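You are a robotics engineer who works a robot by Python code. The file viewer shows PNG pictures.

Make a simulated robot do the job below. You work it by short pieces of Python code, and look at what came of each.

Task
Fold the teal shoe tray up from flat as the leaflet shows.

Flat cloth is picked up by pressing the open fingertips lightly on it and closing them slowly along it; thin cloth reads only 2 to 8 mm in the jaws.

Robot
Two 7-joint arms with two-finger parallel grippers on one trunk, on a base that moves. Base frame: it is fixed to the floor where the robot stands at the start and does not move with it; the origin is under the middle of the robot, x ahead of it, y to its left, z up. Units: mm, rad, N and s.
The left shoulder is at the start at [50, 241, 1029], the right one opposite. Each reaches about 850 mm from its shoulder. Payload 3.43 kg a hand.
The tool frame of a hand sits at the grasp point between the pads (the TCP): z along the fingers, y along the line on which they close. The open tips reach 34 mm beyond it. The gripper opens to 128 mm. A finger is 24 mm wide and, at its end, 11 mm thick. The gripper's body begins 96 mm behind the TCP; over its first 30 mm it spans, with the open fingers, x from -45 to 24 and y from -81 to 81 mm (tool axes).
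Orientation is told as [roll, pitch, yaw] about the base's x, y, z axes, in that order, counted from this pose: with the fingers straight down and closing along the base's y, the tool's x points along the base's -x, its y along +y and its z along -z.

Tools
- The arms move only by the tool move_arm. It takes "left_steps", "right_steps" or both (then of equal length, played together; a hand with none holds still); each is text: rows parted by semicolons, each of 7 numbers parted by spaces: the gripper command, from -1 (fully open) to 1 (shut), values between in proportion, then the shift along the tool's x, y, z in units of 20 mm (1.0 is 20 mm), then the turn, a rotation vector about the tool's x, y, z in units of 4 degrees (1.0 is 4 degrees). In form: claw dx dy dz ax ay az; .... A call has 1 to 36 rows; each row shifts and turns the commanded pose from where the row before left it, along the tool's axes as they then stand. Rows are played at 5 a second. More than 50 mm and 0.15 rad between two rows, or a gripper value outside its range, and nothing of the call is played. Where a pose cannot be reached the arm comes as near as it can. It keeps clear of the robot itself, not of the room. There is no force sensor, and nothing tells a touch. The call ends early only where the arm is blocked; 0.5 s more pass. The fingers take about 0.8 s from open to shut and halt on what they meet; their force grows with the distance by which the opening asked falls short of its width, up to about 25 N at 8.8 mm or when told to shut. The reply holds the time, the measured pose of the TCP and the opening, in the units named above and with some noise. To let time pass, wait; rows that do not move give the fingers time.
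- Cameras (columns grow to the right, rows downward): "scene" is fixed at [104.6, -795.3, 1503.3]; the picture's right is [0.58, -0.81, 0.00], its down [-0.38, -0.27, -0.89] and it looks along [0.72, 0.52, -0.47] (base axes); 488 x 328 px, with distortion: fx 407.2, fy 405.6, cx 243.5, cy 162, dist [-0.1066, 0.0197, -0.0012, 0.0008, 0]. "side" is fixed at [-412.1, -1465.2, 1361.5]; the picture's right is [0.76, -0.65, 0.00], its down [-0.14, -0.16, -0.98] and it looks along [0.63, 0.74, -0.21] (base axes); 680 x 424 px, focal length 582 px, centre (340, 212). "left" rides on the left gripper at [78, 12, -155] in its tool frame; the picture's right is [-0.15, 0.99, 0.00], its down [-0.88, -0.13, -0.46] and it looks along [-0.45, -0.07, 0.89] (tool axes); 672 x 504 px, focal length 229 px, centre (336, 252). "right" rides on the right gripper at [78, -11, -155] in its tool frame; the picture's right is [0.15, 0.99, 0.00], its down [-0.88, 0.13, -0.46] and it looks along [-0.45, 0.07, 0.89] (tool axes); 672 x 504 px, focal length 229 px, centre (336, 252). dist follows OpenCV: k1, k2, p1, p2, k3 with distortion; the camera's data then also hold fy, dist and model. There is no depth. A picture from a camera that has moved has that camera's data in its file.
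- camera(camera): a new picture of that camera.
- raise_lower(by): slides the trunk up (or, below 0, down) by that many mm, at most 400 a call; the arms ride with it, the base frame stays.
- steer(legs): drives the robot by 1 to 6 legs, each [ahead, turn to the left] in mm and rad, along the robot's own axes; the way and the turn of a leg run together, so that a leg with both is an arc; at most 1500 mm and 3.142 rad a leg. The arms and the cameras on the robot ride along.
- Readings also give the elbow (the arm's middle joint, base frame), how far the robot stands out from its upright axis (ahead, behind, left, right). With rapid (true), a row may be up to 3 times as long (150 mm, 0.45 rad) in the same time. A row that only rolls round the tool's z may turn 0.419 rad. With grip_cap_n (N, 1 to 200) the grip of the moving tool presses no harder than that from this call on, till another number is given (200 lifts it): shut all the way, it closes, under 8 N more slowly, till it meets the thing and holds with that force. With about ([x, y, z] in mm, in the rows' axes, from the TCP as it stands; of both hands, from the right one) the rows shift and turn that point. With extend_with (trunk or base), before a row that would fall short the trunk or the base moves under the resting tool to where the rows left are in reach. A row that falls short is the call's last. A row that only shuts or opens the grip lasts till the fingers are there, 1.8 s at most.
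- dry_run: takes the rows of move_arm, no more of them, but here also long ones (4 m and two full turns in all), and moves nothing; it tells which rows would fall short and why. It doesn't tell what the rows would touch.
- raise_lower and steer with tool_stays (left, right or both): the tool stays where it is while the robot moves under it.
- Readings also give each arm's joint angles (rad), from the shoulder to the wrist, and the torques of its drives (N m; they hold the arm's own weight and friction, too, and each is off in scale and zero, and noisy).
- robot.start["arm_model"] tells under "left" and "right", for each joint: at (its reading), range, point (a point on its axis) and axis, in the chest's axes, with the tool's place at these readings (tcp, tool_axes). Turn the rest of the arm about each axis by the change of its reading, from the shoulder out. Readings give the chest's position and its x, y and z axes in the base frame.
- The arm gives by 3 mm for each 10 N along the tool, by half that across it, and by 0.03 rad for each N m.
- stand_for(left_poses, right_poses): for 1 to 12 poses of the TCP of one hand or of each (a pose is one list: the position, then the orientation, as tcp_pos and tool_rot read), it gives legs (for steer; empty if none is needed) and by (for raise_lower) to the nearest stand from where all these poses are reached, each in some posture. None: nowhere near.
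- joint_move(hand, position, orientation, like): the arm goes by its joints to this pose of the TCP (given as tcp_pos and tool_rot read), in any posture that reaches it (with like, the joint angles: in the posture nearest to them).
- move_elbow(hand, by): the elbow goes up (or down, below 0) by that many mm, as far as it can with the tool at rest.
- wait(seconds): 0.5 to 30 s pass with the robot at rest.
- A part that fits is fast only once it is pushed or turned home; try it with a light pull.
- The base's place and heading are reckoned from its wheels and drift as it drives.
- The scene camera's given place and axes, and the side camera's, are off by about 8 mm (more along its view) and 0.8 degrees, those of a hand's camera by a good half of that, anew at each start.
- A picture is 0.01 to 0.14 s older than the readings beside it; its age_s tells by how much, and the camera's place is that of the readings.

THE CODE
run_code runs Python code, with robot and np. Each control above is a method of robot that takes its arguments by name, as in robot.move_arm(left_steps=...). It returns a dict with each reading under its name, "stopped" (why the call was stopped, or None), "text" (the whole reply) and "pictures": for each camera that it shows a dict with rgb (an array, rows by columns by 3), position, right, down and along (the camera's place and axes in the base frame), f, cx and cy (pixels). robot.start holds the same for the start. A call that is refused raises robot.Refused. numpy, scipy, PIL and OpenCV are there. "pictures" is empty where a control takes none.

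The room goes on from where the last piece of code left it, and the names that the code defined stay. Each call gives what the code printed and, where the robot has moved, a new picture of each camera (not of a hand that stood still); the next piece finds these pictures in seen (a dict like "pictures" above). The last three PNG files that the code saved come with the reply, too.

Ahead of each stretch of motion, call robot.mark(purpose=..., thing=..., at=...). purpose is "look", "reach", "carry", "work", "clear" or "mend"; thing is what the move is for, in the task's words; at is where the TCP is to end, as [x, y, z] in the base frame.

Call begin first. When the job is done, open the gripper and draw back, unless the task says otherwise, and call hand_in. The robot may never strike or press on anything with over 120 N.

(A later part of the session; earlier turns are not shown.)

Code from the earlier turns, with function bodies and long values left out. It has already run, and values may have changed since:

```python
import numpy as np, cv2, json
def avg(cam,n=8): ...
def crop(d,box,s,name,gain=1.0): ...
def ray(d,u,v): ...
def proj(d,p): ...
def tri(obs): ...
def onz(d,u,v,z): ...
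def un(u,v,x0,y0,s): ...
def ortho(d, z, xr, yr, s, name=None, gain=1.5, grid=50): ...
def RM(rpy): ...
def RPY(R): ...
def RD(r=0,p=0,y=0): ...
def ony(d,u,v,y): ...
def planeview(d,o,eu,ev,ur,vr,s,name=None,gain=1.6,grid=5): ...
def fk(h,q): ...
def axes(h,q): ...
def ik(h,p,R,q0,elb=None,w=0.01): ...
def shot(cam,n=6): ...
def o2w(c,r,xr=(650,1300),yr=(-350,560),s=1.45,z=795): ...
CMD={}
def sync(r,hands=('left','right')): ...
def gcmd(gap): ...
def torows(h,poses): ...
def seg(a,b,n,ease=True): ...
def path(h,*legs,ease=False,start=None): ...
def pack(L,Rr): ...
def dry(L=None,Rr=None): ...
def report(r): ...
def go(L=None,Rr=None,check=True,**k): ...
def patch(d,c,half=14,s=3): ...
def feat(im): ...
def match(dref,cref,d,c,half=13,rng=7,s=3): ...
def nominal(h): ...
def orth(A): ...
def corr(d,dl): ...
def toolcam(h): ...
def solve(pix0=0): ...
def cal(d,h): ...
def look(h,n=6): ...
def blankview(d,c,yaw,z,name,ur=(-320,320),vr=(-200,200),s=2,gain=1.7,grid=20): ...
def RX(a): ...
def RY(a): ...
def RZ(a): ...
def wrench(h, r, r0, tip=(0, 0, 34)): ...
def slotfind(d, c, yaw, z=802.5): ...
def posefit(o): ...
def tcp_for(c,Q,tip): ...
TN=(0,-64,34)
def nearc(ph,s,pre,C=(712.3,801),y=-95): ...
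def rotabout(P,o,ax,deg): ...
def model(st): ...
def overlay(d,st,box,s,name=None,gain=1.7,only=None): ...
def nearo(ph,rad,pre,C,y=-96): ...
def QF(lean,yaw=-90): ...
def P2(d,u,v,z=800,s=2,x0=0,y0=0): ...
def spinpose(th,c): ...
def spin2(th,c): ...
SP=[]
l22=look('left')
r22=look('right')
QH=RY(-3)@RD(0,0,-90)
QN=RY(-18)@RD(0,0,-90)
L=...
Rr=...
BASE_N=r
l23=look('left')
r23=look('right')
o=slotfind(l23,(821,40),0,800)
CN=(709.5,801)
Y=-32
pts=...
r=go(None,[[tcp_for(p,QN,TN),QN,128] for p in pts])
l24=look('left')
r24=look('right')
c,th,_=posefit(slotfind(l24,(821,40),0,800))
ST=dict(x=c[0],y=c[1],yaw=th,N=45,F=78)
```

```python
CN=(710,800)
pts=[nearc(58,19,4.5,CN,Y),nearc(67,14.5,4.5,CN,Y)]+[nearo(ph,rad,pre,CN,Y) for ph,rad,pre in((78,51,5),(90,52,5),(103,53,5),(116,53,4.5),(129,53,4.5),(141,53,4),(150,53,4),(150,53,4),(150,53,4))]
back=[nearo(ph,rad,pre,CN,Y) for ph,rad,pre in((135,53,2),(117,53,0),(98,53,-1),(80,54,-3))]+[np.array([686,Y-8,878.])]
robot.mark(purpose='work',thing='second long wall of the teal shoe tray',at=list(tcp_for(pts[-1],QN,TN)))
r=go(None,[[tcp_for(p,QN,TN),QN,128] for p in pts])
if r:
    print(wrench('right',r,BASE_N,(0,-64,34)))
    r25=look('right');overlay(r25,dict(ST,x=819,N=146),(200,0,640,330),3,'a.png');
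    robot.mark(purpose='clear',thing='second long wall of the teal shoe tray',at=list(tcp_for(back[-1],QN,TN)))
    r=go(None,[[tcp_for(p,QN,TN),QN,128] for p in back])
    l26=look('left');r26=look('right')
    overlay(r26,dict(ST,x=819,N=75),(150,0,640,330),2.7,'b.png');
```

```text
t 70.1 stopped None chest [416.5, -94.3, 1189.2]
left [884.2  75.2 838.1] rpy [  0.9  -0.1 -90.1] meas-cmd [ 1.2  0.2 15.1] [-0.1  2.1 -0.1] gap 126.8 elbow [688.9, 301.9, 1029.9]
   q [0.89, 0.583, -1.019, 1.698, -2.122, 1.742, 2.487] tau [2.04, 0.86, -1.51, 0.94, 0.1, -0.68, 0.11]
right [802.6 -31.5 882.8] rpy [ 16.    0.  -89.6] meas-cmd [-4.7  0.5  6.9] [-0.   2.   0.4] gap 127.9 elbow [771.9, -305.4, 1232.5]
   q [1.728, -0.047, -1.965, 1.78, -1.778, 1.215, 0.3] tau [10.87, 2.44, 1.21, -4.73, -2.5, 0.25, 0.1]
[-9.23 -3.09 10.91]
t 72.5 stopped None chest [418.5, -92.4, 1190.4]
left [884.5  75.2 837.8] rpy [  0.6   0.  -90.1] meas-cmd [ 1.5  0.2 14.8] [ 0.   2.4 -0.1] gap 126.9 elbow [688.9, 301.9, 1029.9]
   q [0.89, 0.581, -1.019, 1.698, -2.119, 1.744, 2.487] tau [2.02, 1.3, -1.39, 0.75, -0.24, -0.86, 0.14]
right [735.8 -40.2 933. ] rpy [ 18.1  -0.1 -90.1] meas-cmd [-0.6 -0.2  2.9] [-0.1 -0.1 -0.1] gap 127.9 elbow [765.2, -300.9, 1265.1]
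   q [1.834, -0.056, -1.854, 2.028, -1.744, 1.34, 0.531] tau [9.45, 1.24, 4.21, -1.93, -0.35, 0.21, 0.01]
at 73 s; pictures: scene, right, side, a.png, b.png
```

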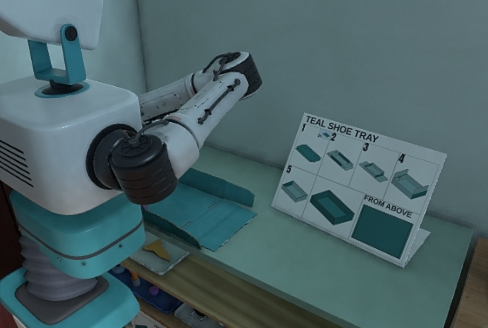

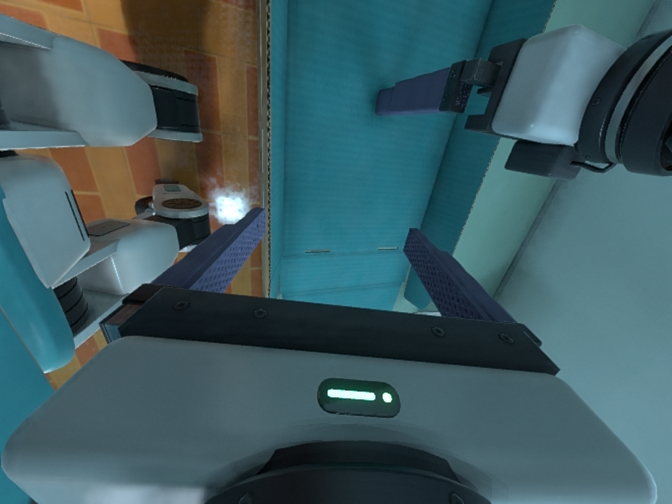

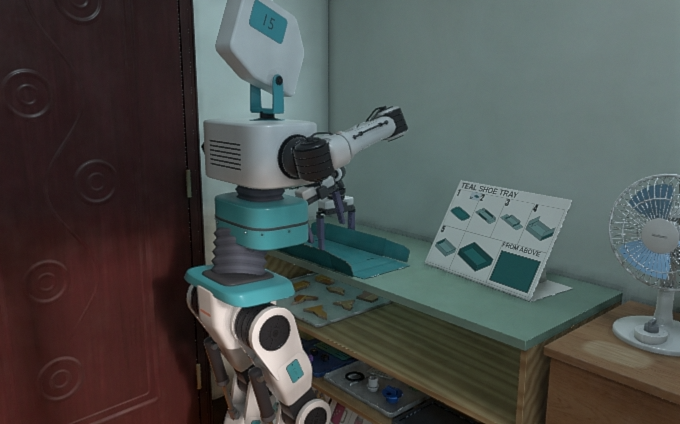

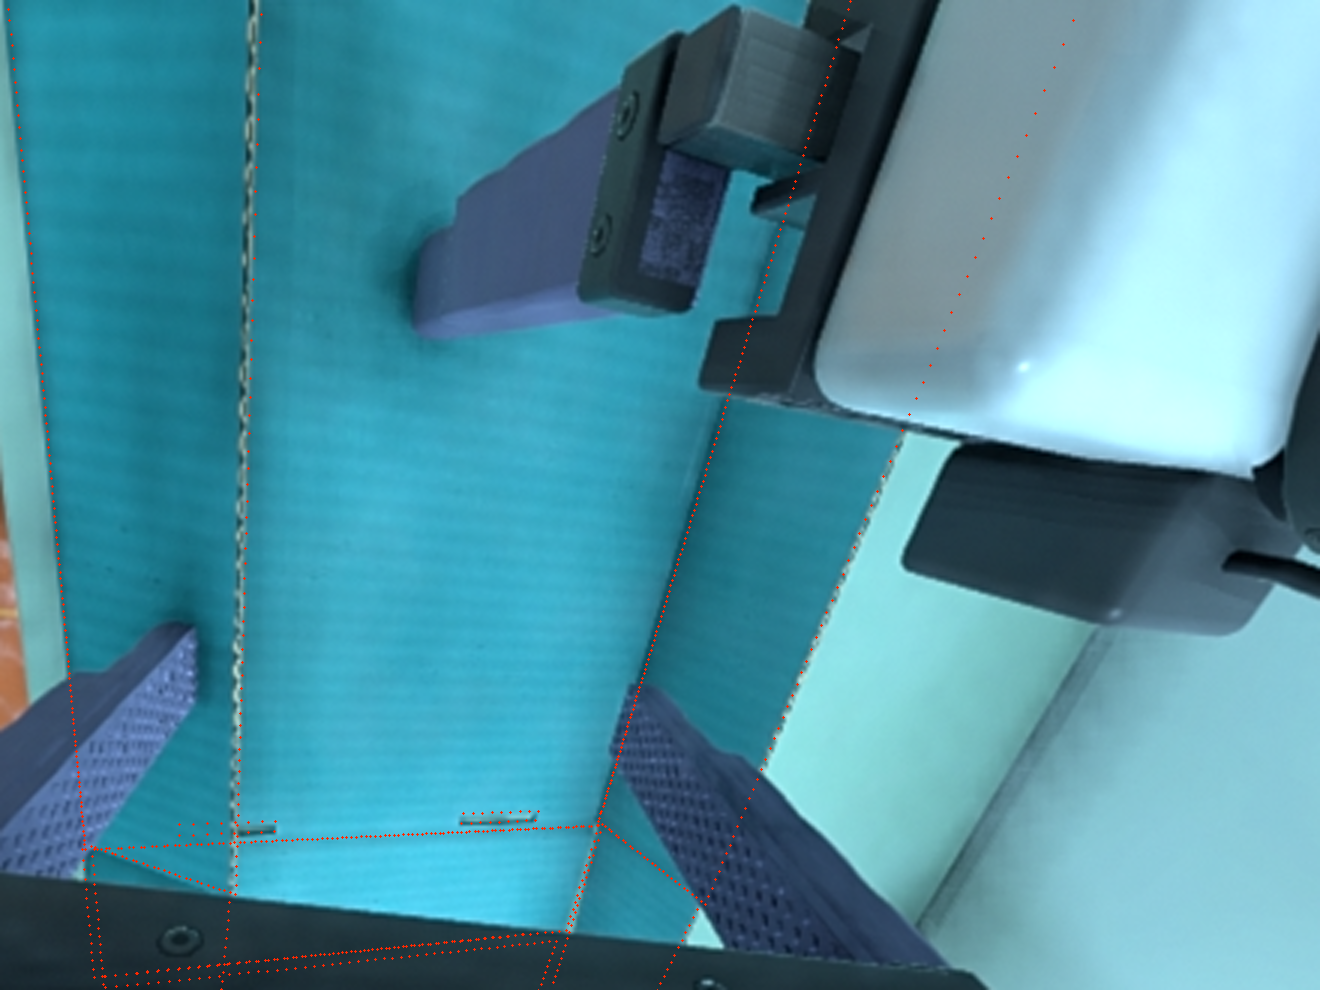

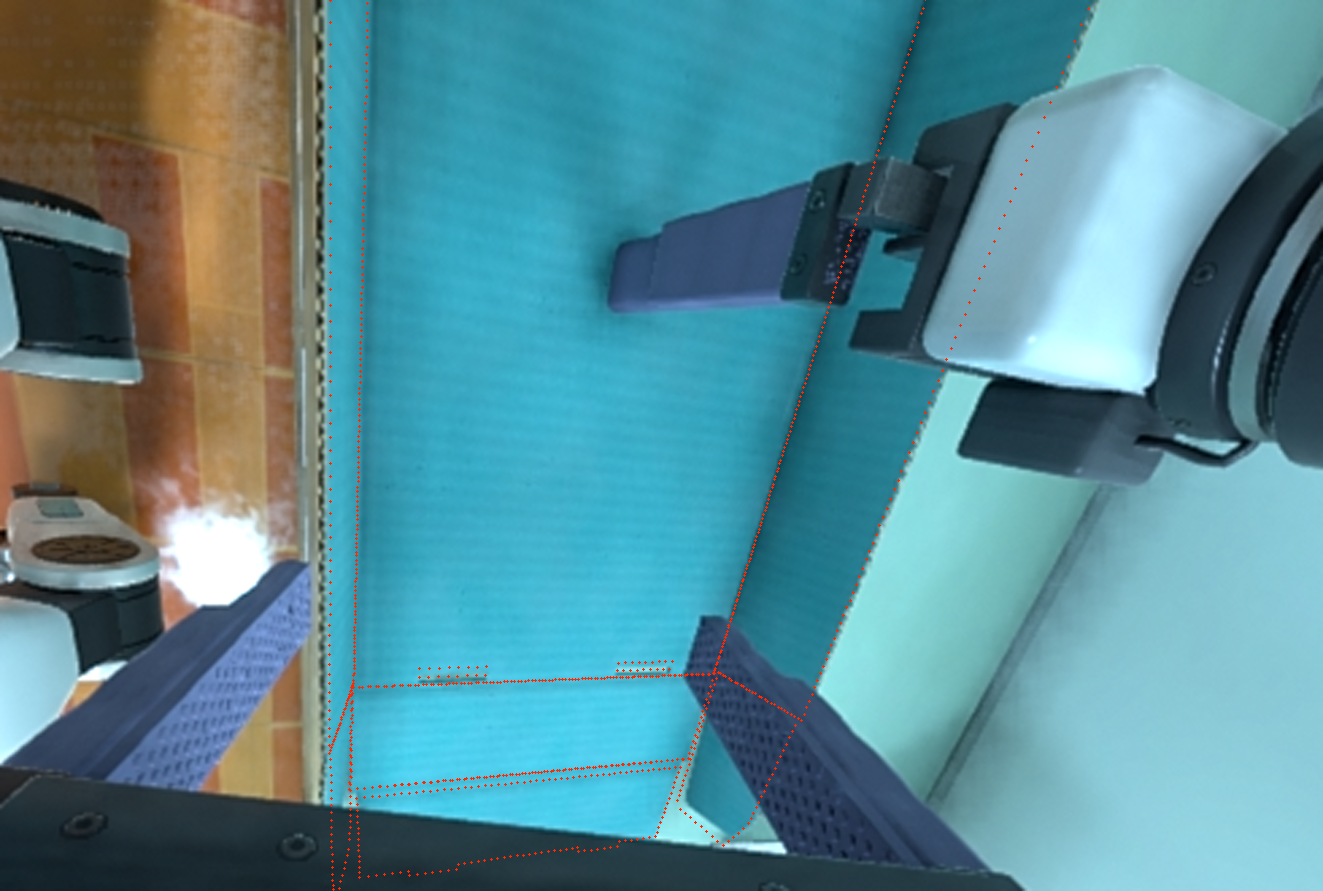

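```python
COL=np.array([(sx*12,sy*11,z) for sx in(-1,1) for sy in(-1,1) for z in np.arange(34,-3,-3)]+[(sx*13,sy*17,z) for sx in(-1,1) for sy in(-1,1) for z in np.arange(-2,-60,-3)],float)
def earpose(c,yaw,sx,sy,wall,psi,rho,ztip,Q,gap=0):
    lam=np.radians(90-wall);Rw=RZ(yaw);a=np.radians(psi)
    base=np.array([c[0],c[1],800.])+Rw@np.array([sx*109,sy*155,0]);w=Rw@np.array([sx*np.sin(lam),0,np.cos(lam)]);e=Rw@np.array([0,sy,0.]);n=Rw@np.array([-sx*np.cos(lam),0,np.sin(lam)])
    d=np.cos(a)*e+np.sin(a)*n;m=np.sin(a)*e-np.cos(a)*n   # m: normal of the outer face
    s=np.clip((ztip+8-800-rho*d[2])/w[2],10,50);P=base+s*w+rho*d;mh=np.array([m[0],m[1],0]);mh/=np.linalg.norm(mh)
    T=np.array([P[0],P[1],ztip])-Q@np.array([0,0,34.])
    for k in np.arange(45,-20,-.25):
        X=T+k*mh+COL@Q.T-base;S_=X@w;R_=X@d;ok=(S_>3)&(S_<60.5-0.06*R_)&(R_>0)&(R_<103)
        if ok.any() and (X@m)[ok].min()<1.5+gap: break
    return T+k*mh
C=(818.5,39.5);YAW=0.5
def earpath(C,YAW,sx,sy,wall,Qs,rho=62,end=168):
    out=[]
    for i,(psi,z) in enumerate([(-12,828),(8,828),(30,831),(53,835),(76,838),(99,838),(121,837),(141,835),(157,833),(end,832),(end,832)]):
        Q=Qs(max(0,psi)/end) if callable(Qs) else Qs
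        out.append([earpose(C,YAW,sx,sy,wall+(3 if psi<60 else 0 if psi<120 else -2)*(i>0),psi,rho,z-1.5,Q,6 if i==0 else -.7),Q,0])
    return out
QE=RD(0,0,-90)
EN=earpath(C,YAW,-1,-1,72,QE)
print(np.array([p[0] for p in EN]))
p=EN[0][0]
A=path('right',((700,-130,925),RY(-8)@QE,60,3),((p[0],p[1]+6,905),QE,0,3),(p,QE,0,2))
up=path('right',(EN[-1][0]+np.array([12,-8,30]),None,0,1),(EN[-1][0]+np.array([45,-35,62]),None,0,2),start=EN[-1])
print(np.array([p[0] for p in A]))
dry(None,A+EN[1:]+up)
```

```text
[[ 662.91 -172.22  860.5 ]
 [ 692.06 -180.78  860.5 ]
 [ 714.59 -181.4   863.5 ]
 [ 737.08 -173.34  867.5 ]
 [ 755.45 -150.03  870.5 ]
 [ 763.02 -120.88  870.5 ]
 [ 760.29  -99.76  869.5 ]
 [ 751.35  -80.31  867.5 ]
 [ 738.46  -66.64  865.5 ]
 [ 726.4   -59.36  864.5 ]
 [ 726.4   -59.36  864.5 ]]
[[ 724.24  -70.    928.41]
 [ 712.12 -100.    926.7 ]
 [ 700.   -130.    925.  ]
 [ 687.64 -142.07  918.33]
 [ 675.27 -154.15  911.67]
 [ 662.91 -166.22  905.  ]
 [ 662.91 -169.22  882.75]
 [ 662.91 -172.22  860.5 ]]
every row is in reach
at 73 s; pictures: scene, side
```

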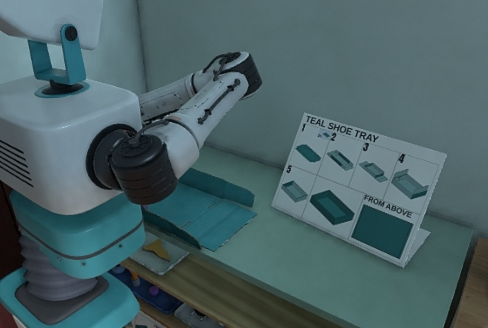

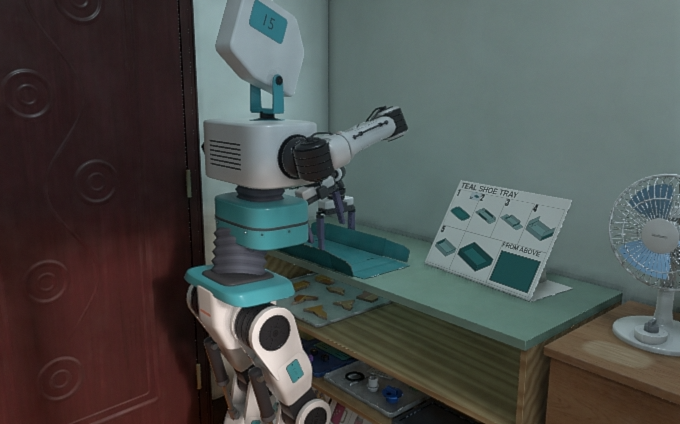

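```python
A=path('right',((700,-130,925),RY(-8)@QE,25,3),((p[0],p[1]+6,905),QE,0,3),(p,QE,0,2))
for a in A[3:]: a[2]=0
robot.mark(purpose='work',thing='near right ear of the teal shoe tray',at=list(EN[-1][0]))
r=go(None,A+EN[1:])
r27=look('right')
ST=dict(x=C[0],y=C[1],yaw=YAW,N=70,F=77,NR=168,FR=-6,NL=-10,FL=-8)
overlay(r27,ST,(150,0,640,330),2.7,'a.png');
```

```text
t 76.4 stopped None chest [418.5, -92.4, 1190.7]
left [884.4  75.1 837.8] rpy [  0.6   0.  -90.1] meas-cmd [ 1.4  0.1 14.8] [ 0.   2.4 -0.1] gap 126.9 elbow [688.9, 301.9, 1029.9]
   q [0.89, 0.581, -1.021, 1.698, -2.119, 1.744, 2.487] tau [2.0, 1.5, -1.36, 0.77, -0.23, -0.89, 0.16]
right [726.  -58.  866.5] rpy [  0.1   0.1 -89.9] meas-cmd [-0.4  1.4  2. ] [ 0.1 -0.1  0.1] gap 0.0 elbow [779.5, -331.7, 1211.8]
   q [1.665, 0.049, -1.941, 1.895, -1.599, 1.194, 0.251] tau [11.08, 1.23, 5.17, -0.72, 0.13, -0.14, -0.08]
at 76 s; pictures: scene, right, side, a.png
```

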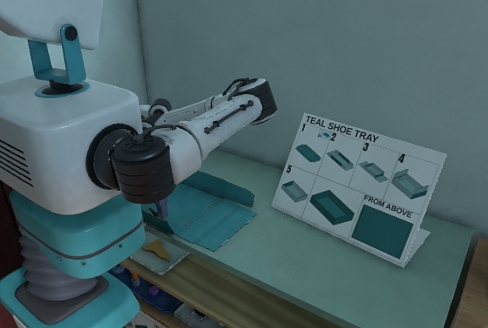

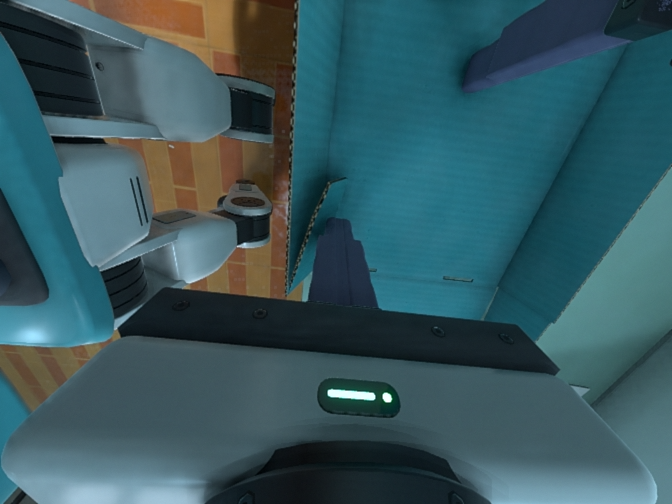

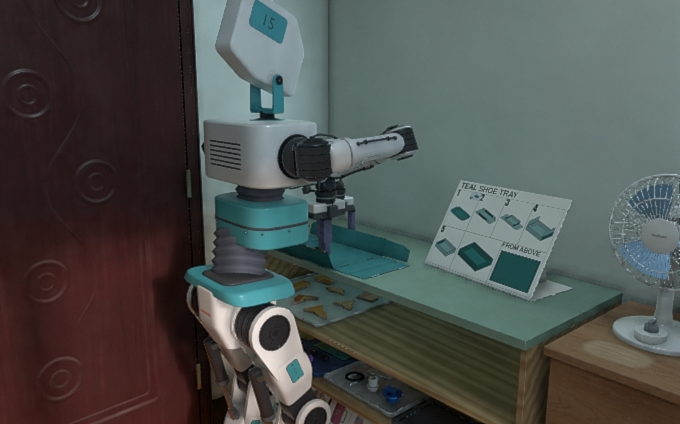

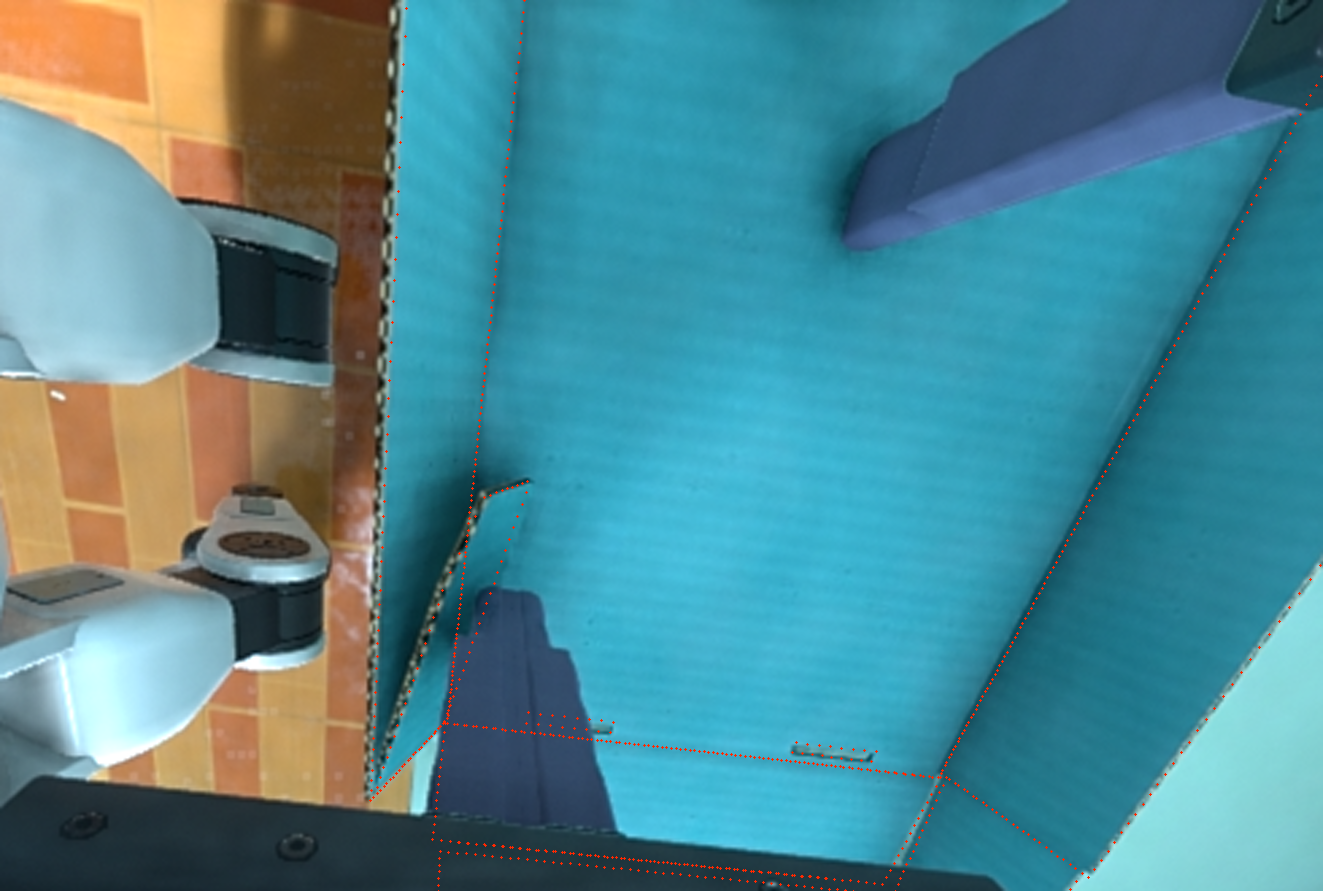

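```python
QE2=RX(10)@RD(0,0,0)
EF=earpath(C,YAW,1,-1,78,QE2,rho=60,end=170)
print(np.array([p[0] for p in EF]))
p=EF[0][0];e=EN[-1][0]
A=path('right',(e+np.array([12,-8,28]),RD(0,0,-86),0,1),(e+np.array([45,-35,62]),RD(0,0,-72),0,2),((p[0]-8,p[1]-6,916),QE2,0,9))
robot.mark(purpose='reach',thing='far right ear of the teal shoe tray',at=list(A[-1][0]))
r=go(None,A)
r28=look('right')
ST.update(N=72,NR=85)
overlay(r28,ST,(150,0,672,380),2.5,'a.png');
s28=shot('scene',10);crop(s28,(130,150,280,260),8,'b.png',2)
```

```text
[[ 974.32 -173.33  859.98]
 [ 942.73 -182.07  859.98]
 [ 919.62 -181.07  862.98]
 [ 896.89 -169.67  866.98]
 [ 882.29 -148.73  869.98]
 [ 875.73 -124.62  869.98]
 [ 878.11 -104.46  868.98]
 [ 886.16  -85.72  866.98]
 [ 898.08  -72.5   864.98]
 [ 911.48  -64.37  863.98]
 [ 911.48  -64.37  863.98]]
t 79.3 stopped None chest [418.4, -92.4, 1190.7]
left [884.4  75.1 837.8] rpy [  0.6   0.  -90.1] meas-cmd [ 1.4  0.1 14.8] [ 0.   2.4 -0.1] gap 126.9 elbow [688.9, 301.9, 1029.9]
   q [0.89, 0.581, -1.021, 1.698, -2.119, 1.744, 2.487] tau [1.97, 1.41, -1.4, 0.7, -0.36, -0.85, 0.18]
right [ 967.4 -178.1  917.9] rpy [10.3  0.1  0.5] meas-cmd [1.1 1.2 1.9] [0.3 0.1 0.5] gap 0.0 elbow [761.9, -435.4, 1187.9]
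   q [1.583, 0.38, -1.728, 1.262, -1.391, 1.295, -2.309] tau [14.62, 0.43, 4.6, -0.94, 0.07, -0.16, 0.06]
at 79 s; pictures: scene, right, side, a.png, b.png
```

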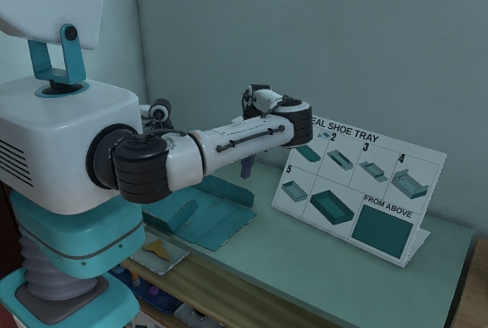

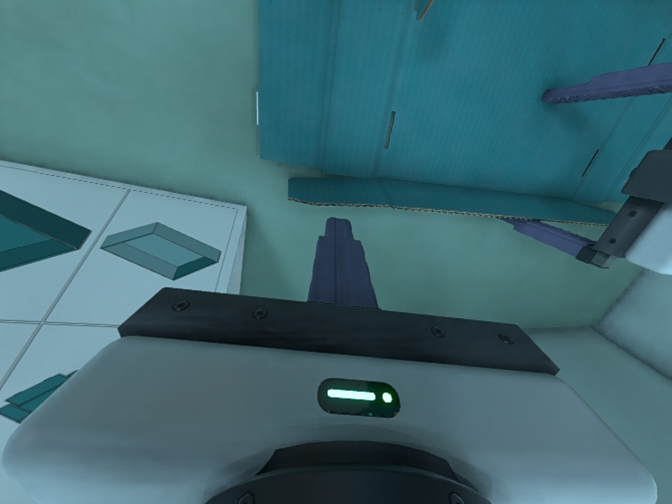

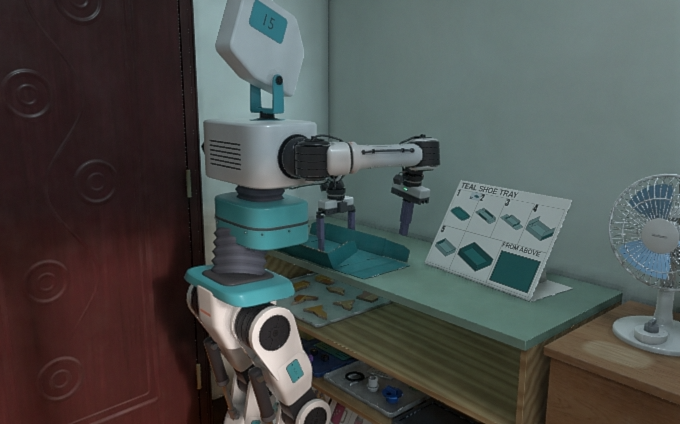

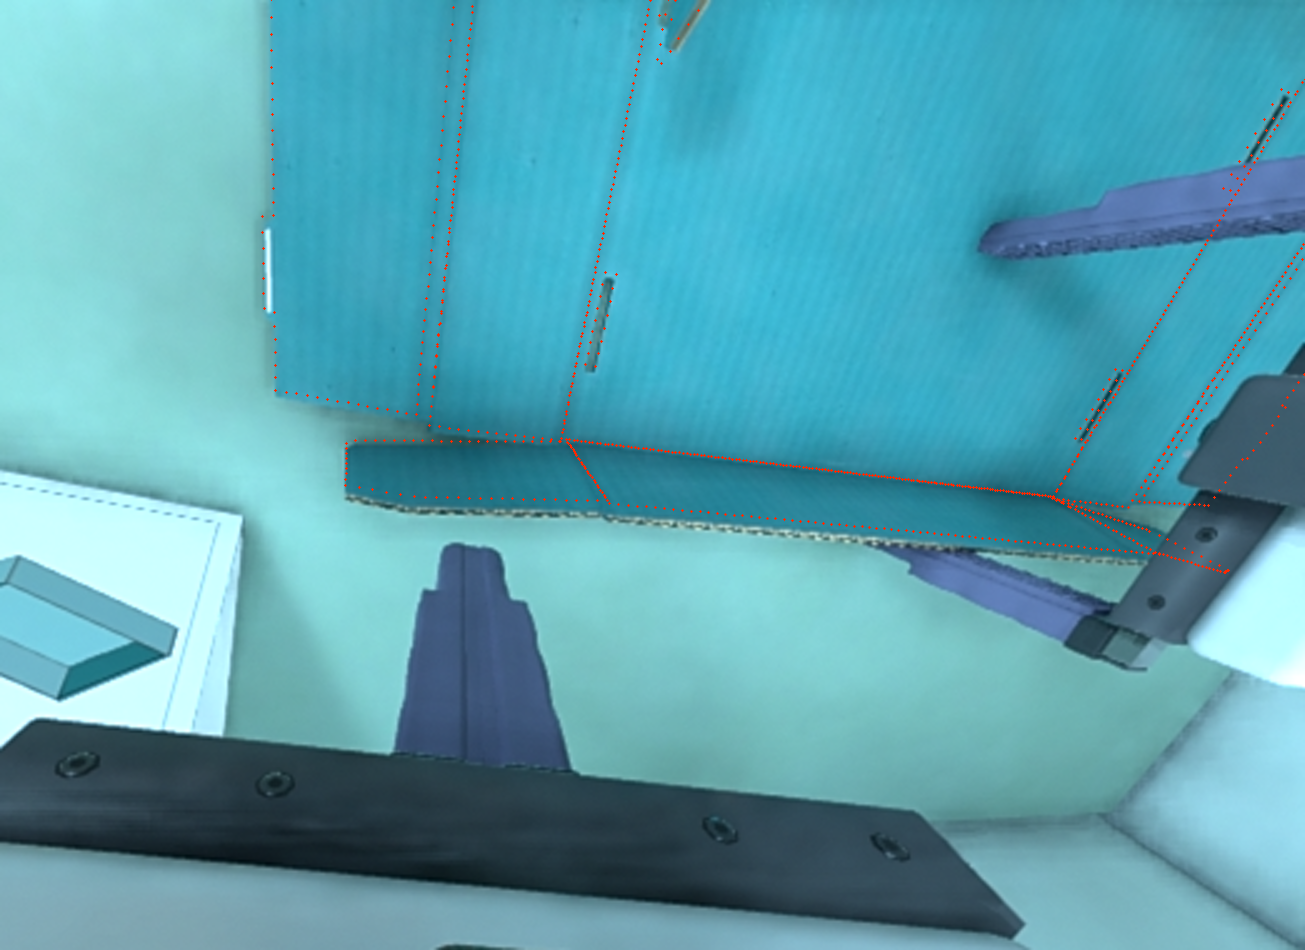

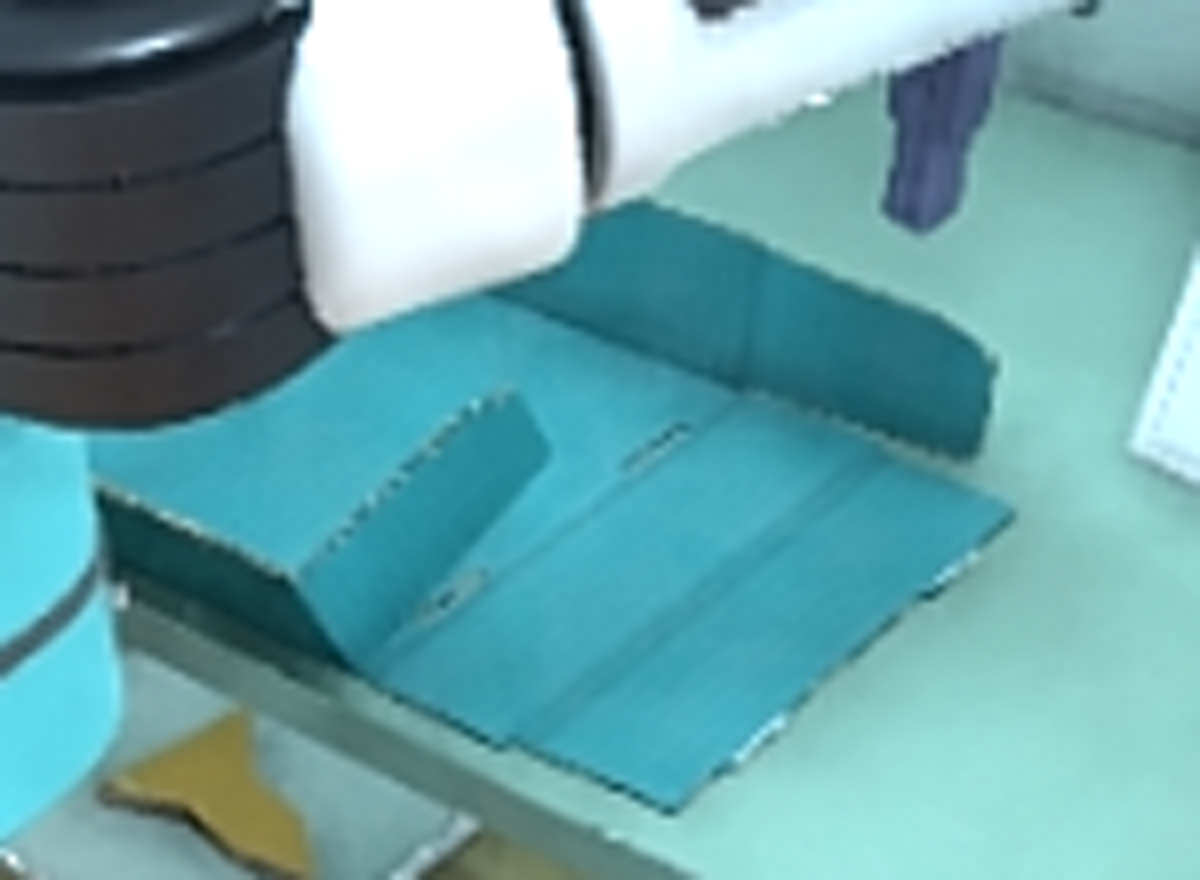

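```python
EF=earpath(C,YAW,1,-1,74,QE2,rho=60,end=169)
A=path('right',(EF[0][0]+np.array([0,-3,25]),None,0,1),(EF[0][0],None,0,1))
e=EF[-1][0]
robot.mark(purpose='work',thing='far right ear of the teal shoe tray',at=list(e))
r=go(None,A+EF[1:])
r29=look('right')
ST.update(F=71,FR=168,NR=87)
overlay(r29,ST,(150,0,672,380),2.5,'a.png');
```

```text
t 82.7 stopped None chest [417.1, -92.4, 1189.3]
left [884.4  75.  837.7] rpy [  0.6   0.1 -90.2] meas-cmd [ 1.4  0.  14.7] [ 0.1  2.4 -0.2] gap 127.0 elbow [691.9, 302.1, 1029.5]
   q [0.899, 0.585, -1.028, 1.698, -2.11, 1.742, 2.491] tau [1.92, 1.65, -1.5, 0.74, -0.23, -0.81, 0.17]
right [912.3 -65.6 866.8] rpy [10.1 -0.2  0.3] meas-cmd [-0.1 -0.6  2.8] [ 0.1 -0.2  0.3] gap 0.0 elbow [776.8, -366.4, 1171.9]
   q [1.527, 0.148, -1.806, 1.307, -1.47, 1.164, -2.023] tau [14.28, 0.59, 4.91, -1.72, -0.03, -0.16, -0.06]
at 83 s; pictures: scene, right, side, a.png
```

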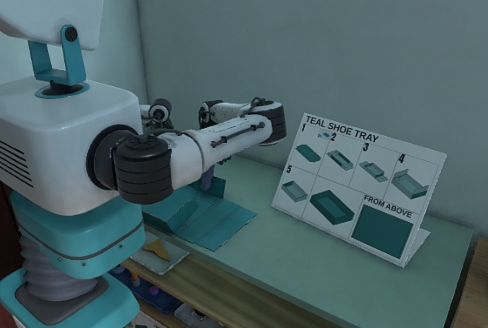

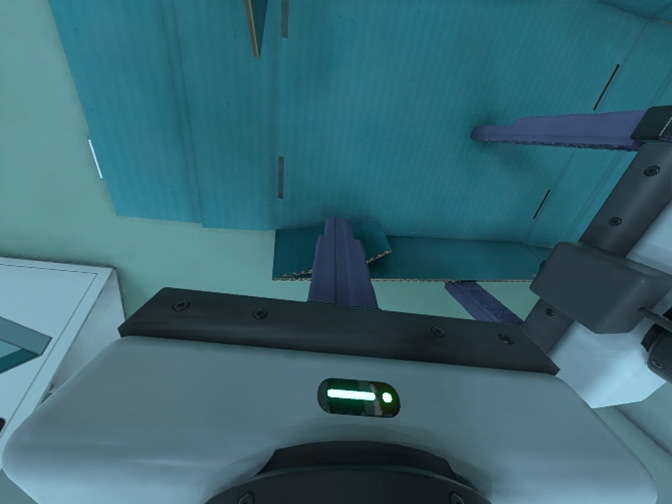

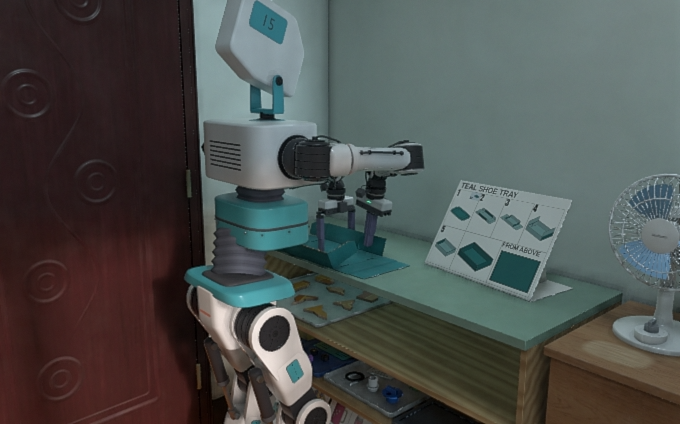

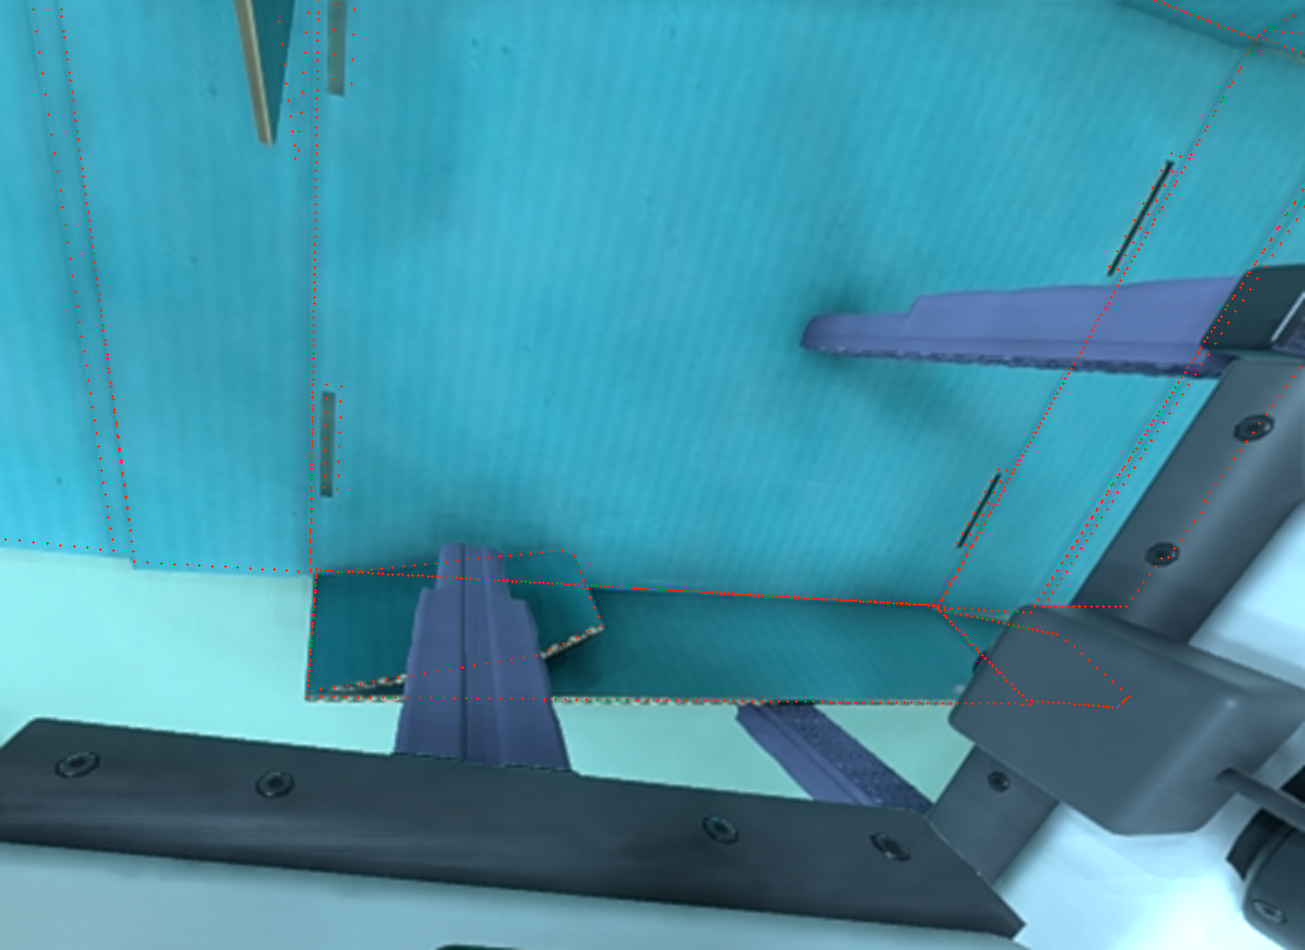

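```python
e=EF[-1][0]
Rr=path('right',(e+np.array([-10,-8,28]),None,0,1),(e+np.array([-38,-22,62]),RX(7)@RD(0,0,0),0,2),((830,-60,925),RD(0,0,0),100,3),((818.5,-41,900),RD(0,0,0),100,3),((818.5,-41,846),None,100,3),((818.5,-41,830),None,100,2))
QL=RD(0,0,-90)
L=[list(CMD['left'])]*2+path('left',((886,75,845),None,128,1),((888,82,912),RY(-1)@QL,128,3),((950,135,922),QL,0,6))
robot.mark(purpose='reach',thing='floor of the teal shoe tray',at=[818,-41,837])
r=go(L,Rr)
r30=look('right');l30=look('left')
ST.update(F=73,FR=84,NR=82,N=71)
overlay(r30,ST,(0,0,672,380),2,'a.png');overlay(l30,ST,(0,0,672,380),2,'b.png');
```

```text
t 86.0 stopped None chest [418.3, -91.9, 1188.8]
left [948.7 136.4 923.4] rpy [ -0.1   0.1 -90.1] meas-cmd [-1.3  1.4  1.4] [ 0.1  0.1 -0.1] gap 0.0 elbow [715.6, 317.9, 1100.1]
   q [1.196, 0.648, -1.087, 1.473, -1.895, 1.782, 2.299] tau [13.79, 2.09, 5.86, 2.53, -0.08, 0.09, 0.08]
right [819.4 -41.  837.7] rpy [ 0.1 -0.1  0.1] meas-cmd [0.9 0.  7.7] [ 0.1 -0.1  0.1] gap 100.1 elbow [775.3, -317.6, 1172.6]
   q [1.543, 0.007, -1.913, 1.501, -1.576, 1.229, -1.653] tau [9.45, -0.06, 2.11, -1.3, -0.38, -0.49, 0.0]
at 86 s; pictures: scene, right, left, side, a.png, b.png
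```

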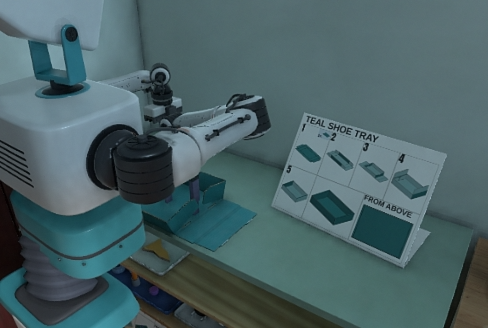

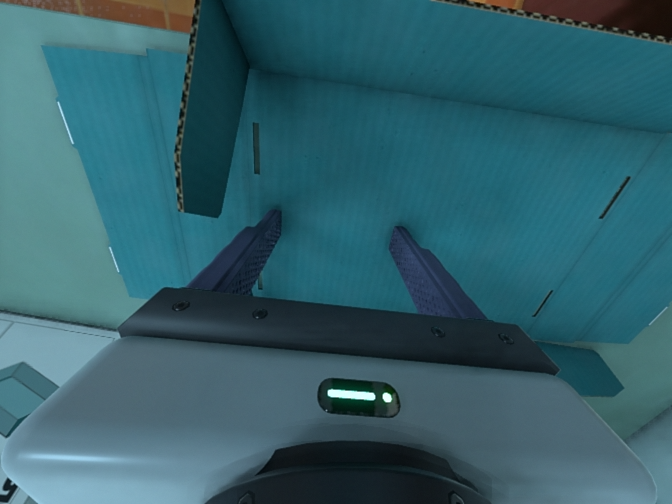

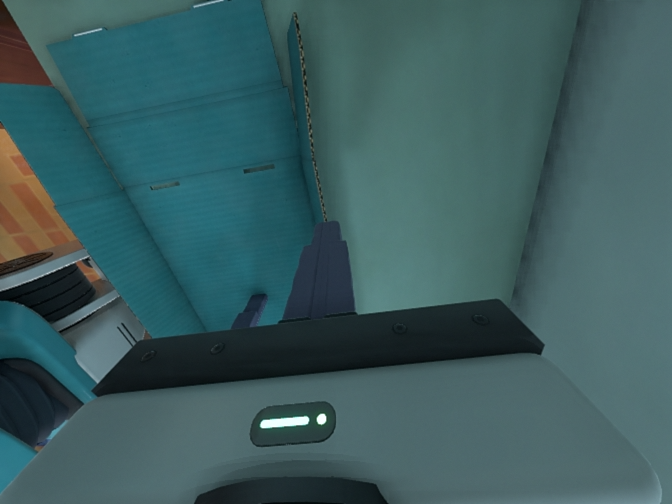

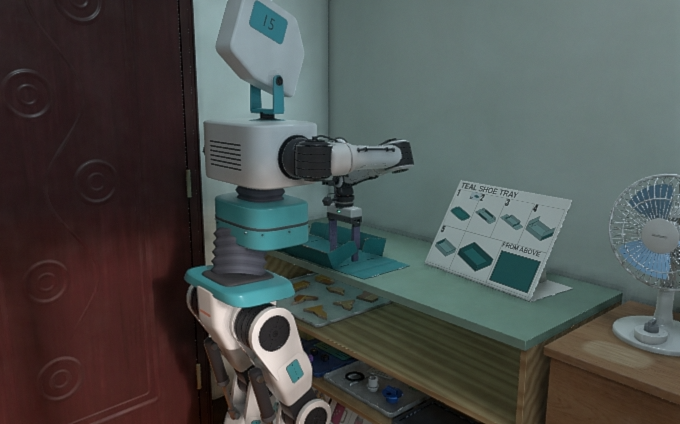

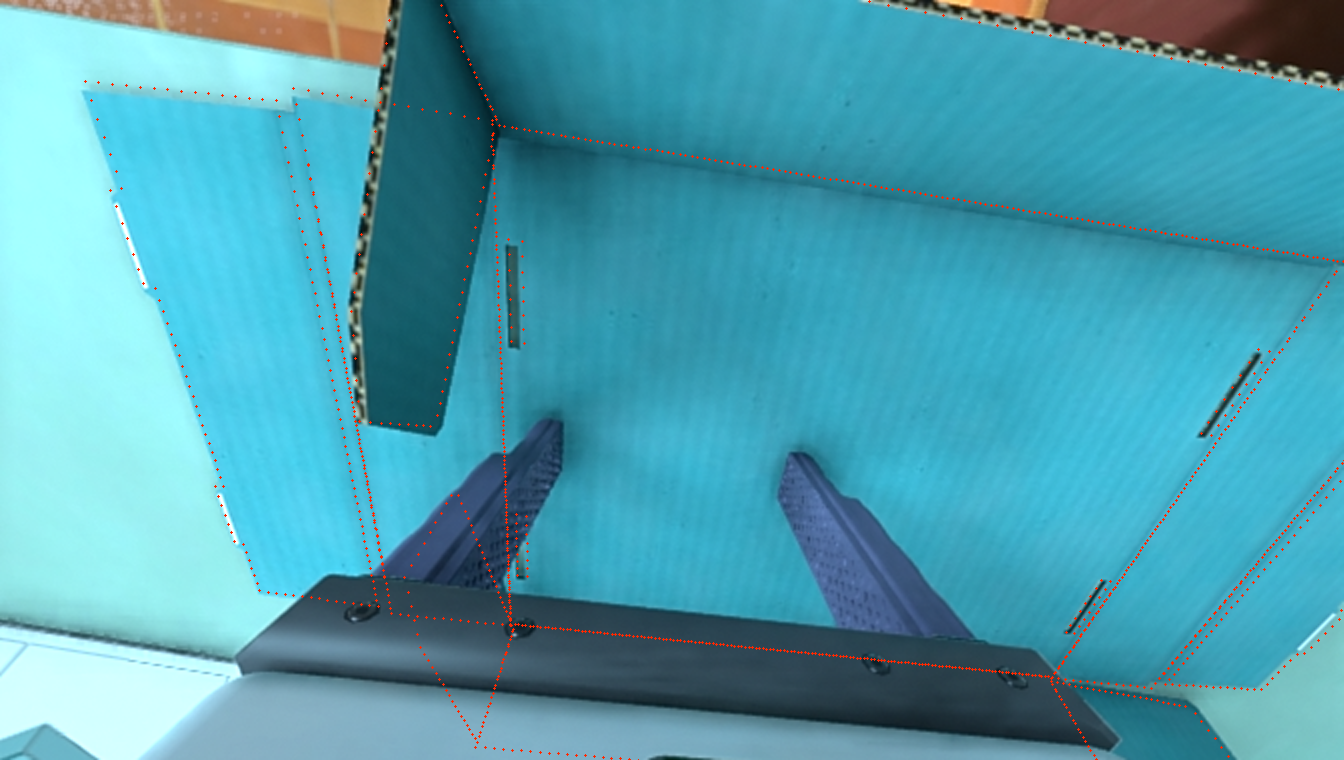

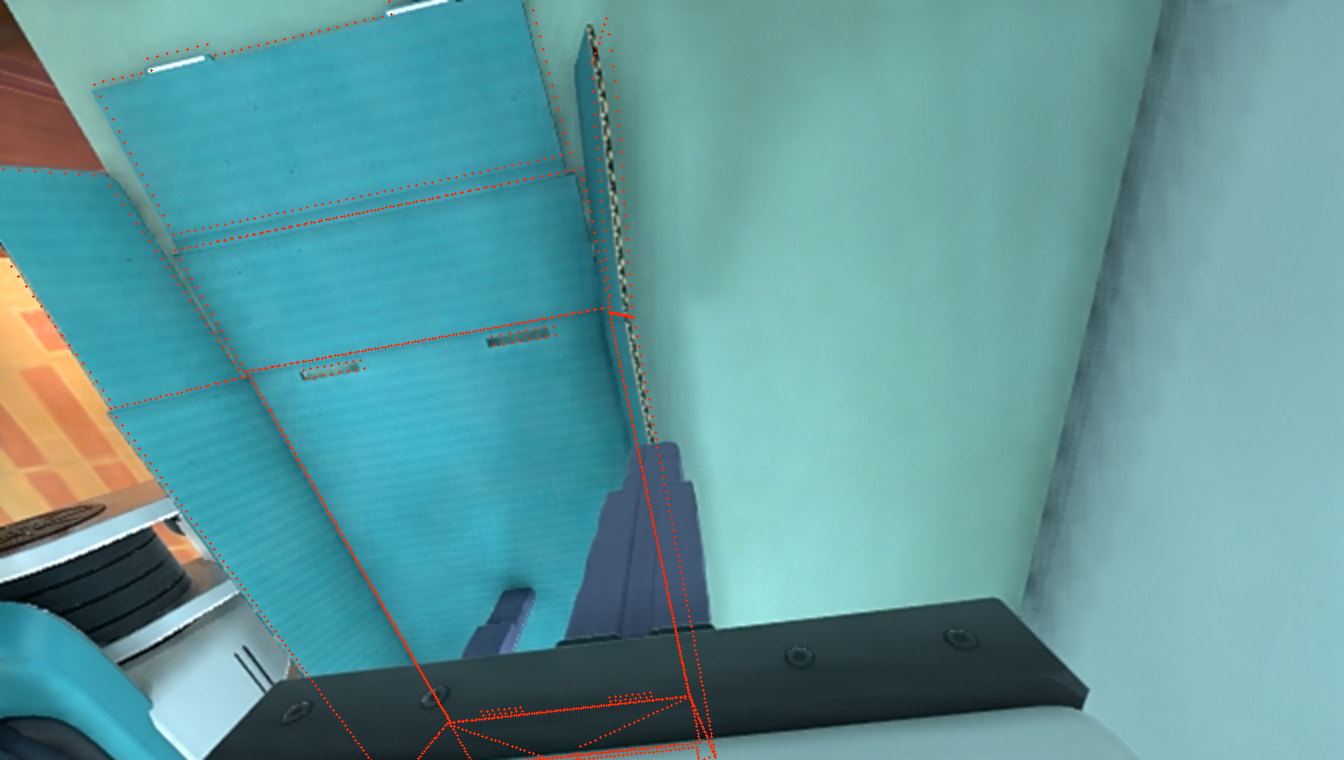

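```python
robot.mark(purpose='carry',thing='teal shoe tray',at=[816,-183,837])
Rr=path('right',((816,-183,830),None,100,9),ease=True)
L=path('left',((968,118,915),QL,0,9),ease=True)
r=go(L,Rr)
r31=look('right');l31=look('left')
for d in(r31,l31):
    o=slotfind(d,(816,-100),0.5,800);print(list(o),posefit(o) if len(o)>1 else o)
ST.update(x=816,y=-100)
s31=shot('scene',10);crop(s31,(150,150,300,280),8,'b.png',2)
overlay(l31,ST,(0,0,672,380),2,'a.png');
```

```text
t 88.0 stopped None chest [418.1, -91.6, 1190.6]
left [966.3 120.5 916. ] rpy [ -0.2   0.  -90.1] meas-cmd [-1.7  2.5  1. ] [ 0.   0.2 -0.1] gap 0.0 elbow [731.0, 294.8, 1102.4]
   q [1.211, 0.569, -1.108, 1.368, -1.923, 1.758, 2.276] tau [15.35, 1.01, 5.77, 2.37, -0.1, 0.12, 0.04]
right [ 817.1 -178.9  836.2] rpy [ 0.1 -0.2  0.1] meas-cmd [1.1 4.1 6.2] [ 0.1 -0.2  0.1] gap 98.5 elbow [754.5, -449.2, 1196.0]
   q [1.611, 0.424, -2.004, 1.843, -1.655, 1.159, -1.726] tau [9.14, 1.77, 0.65, -1.78, -0.18, 0.87, -0.17]
[(-1, -1), (1, -1), (1, 1)] (array([818.15, -97.13]), np.float64(0.6240185782580328), array([[-0. , -0.7],
       [ 0.4,  0.6],
       [-0.3,  0.1]]))
[(1, -1)] {(1, -1): array([755.41,  52.98, 800.  ])}
at 88 s; pictures: scene, right, left, side, b.png, a.png
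```

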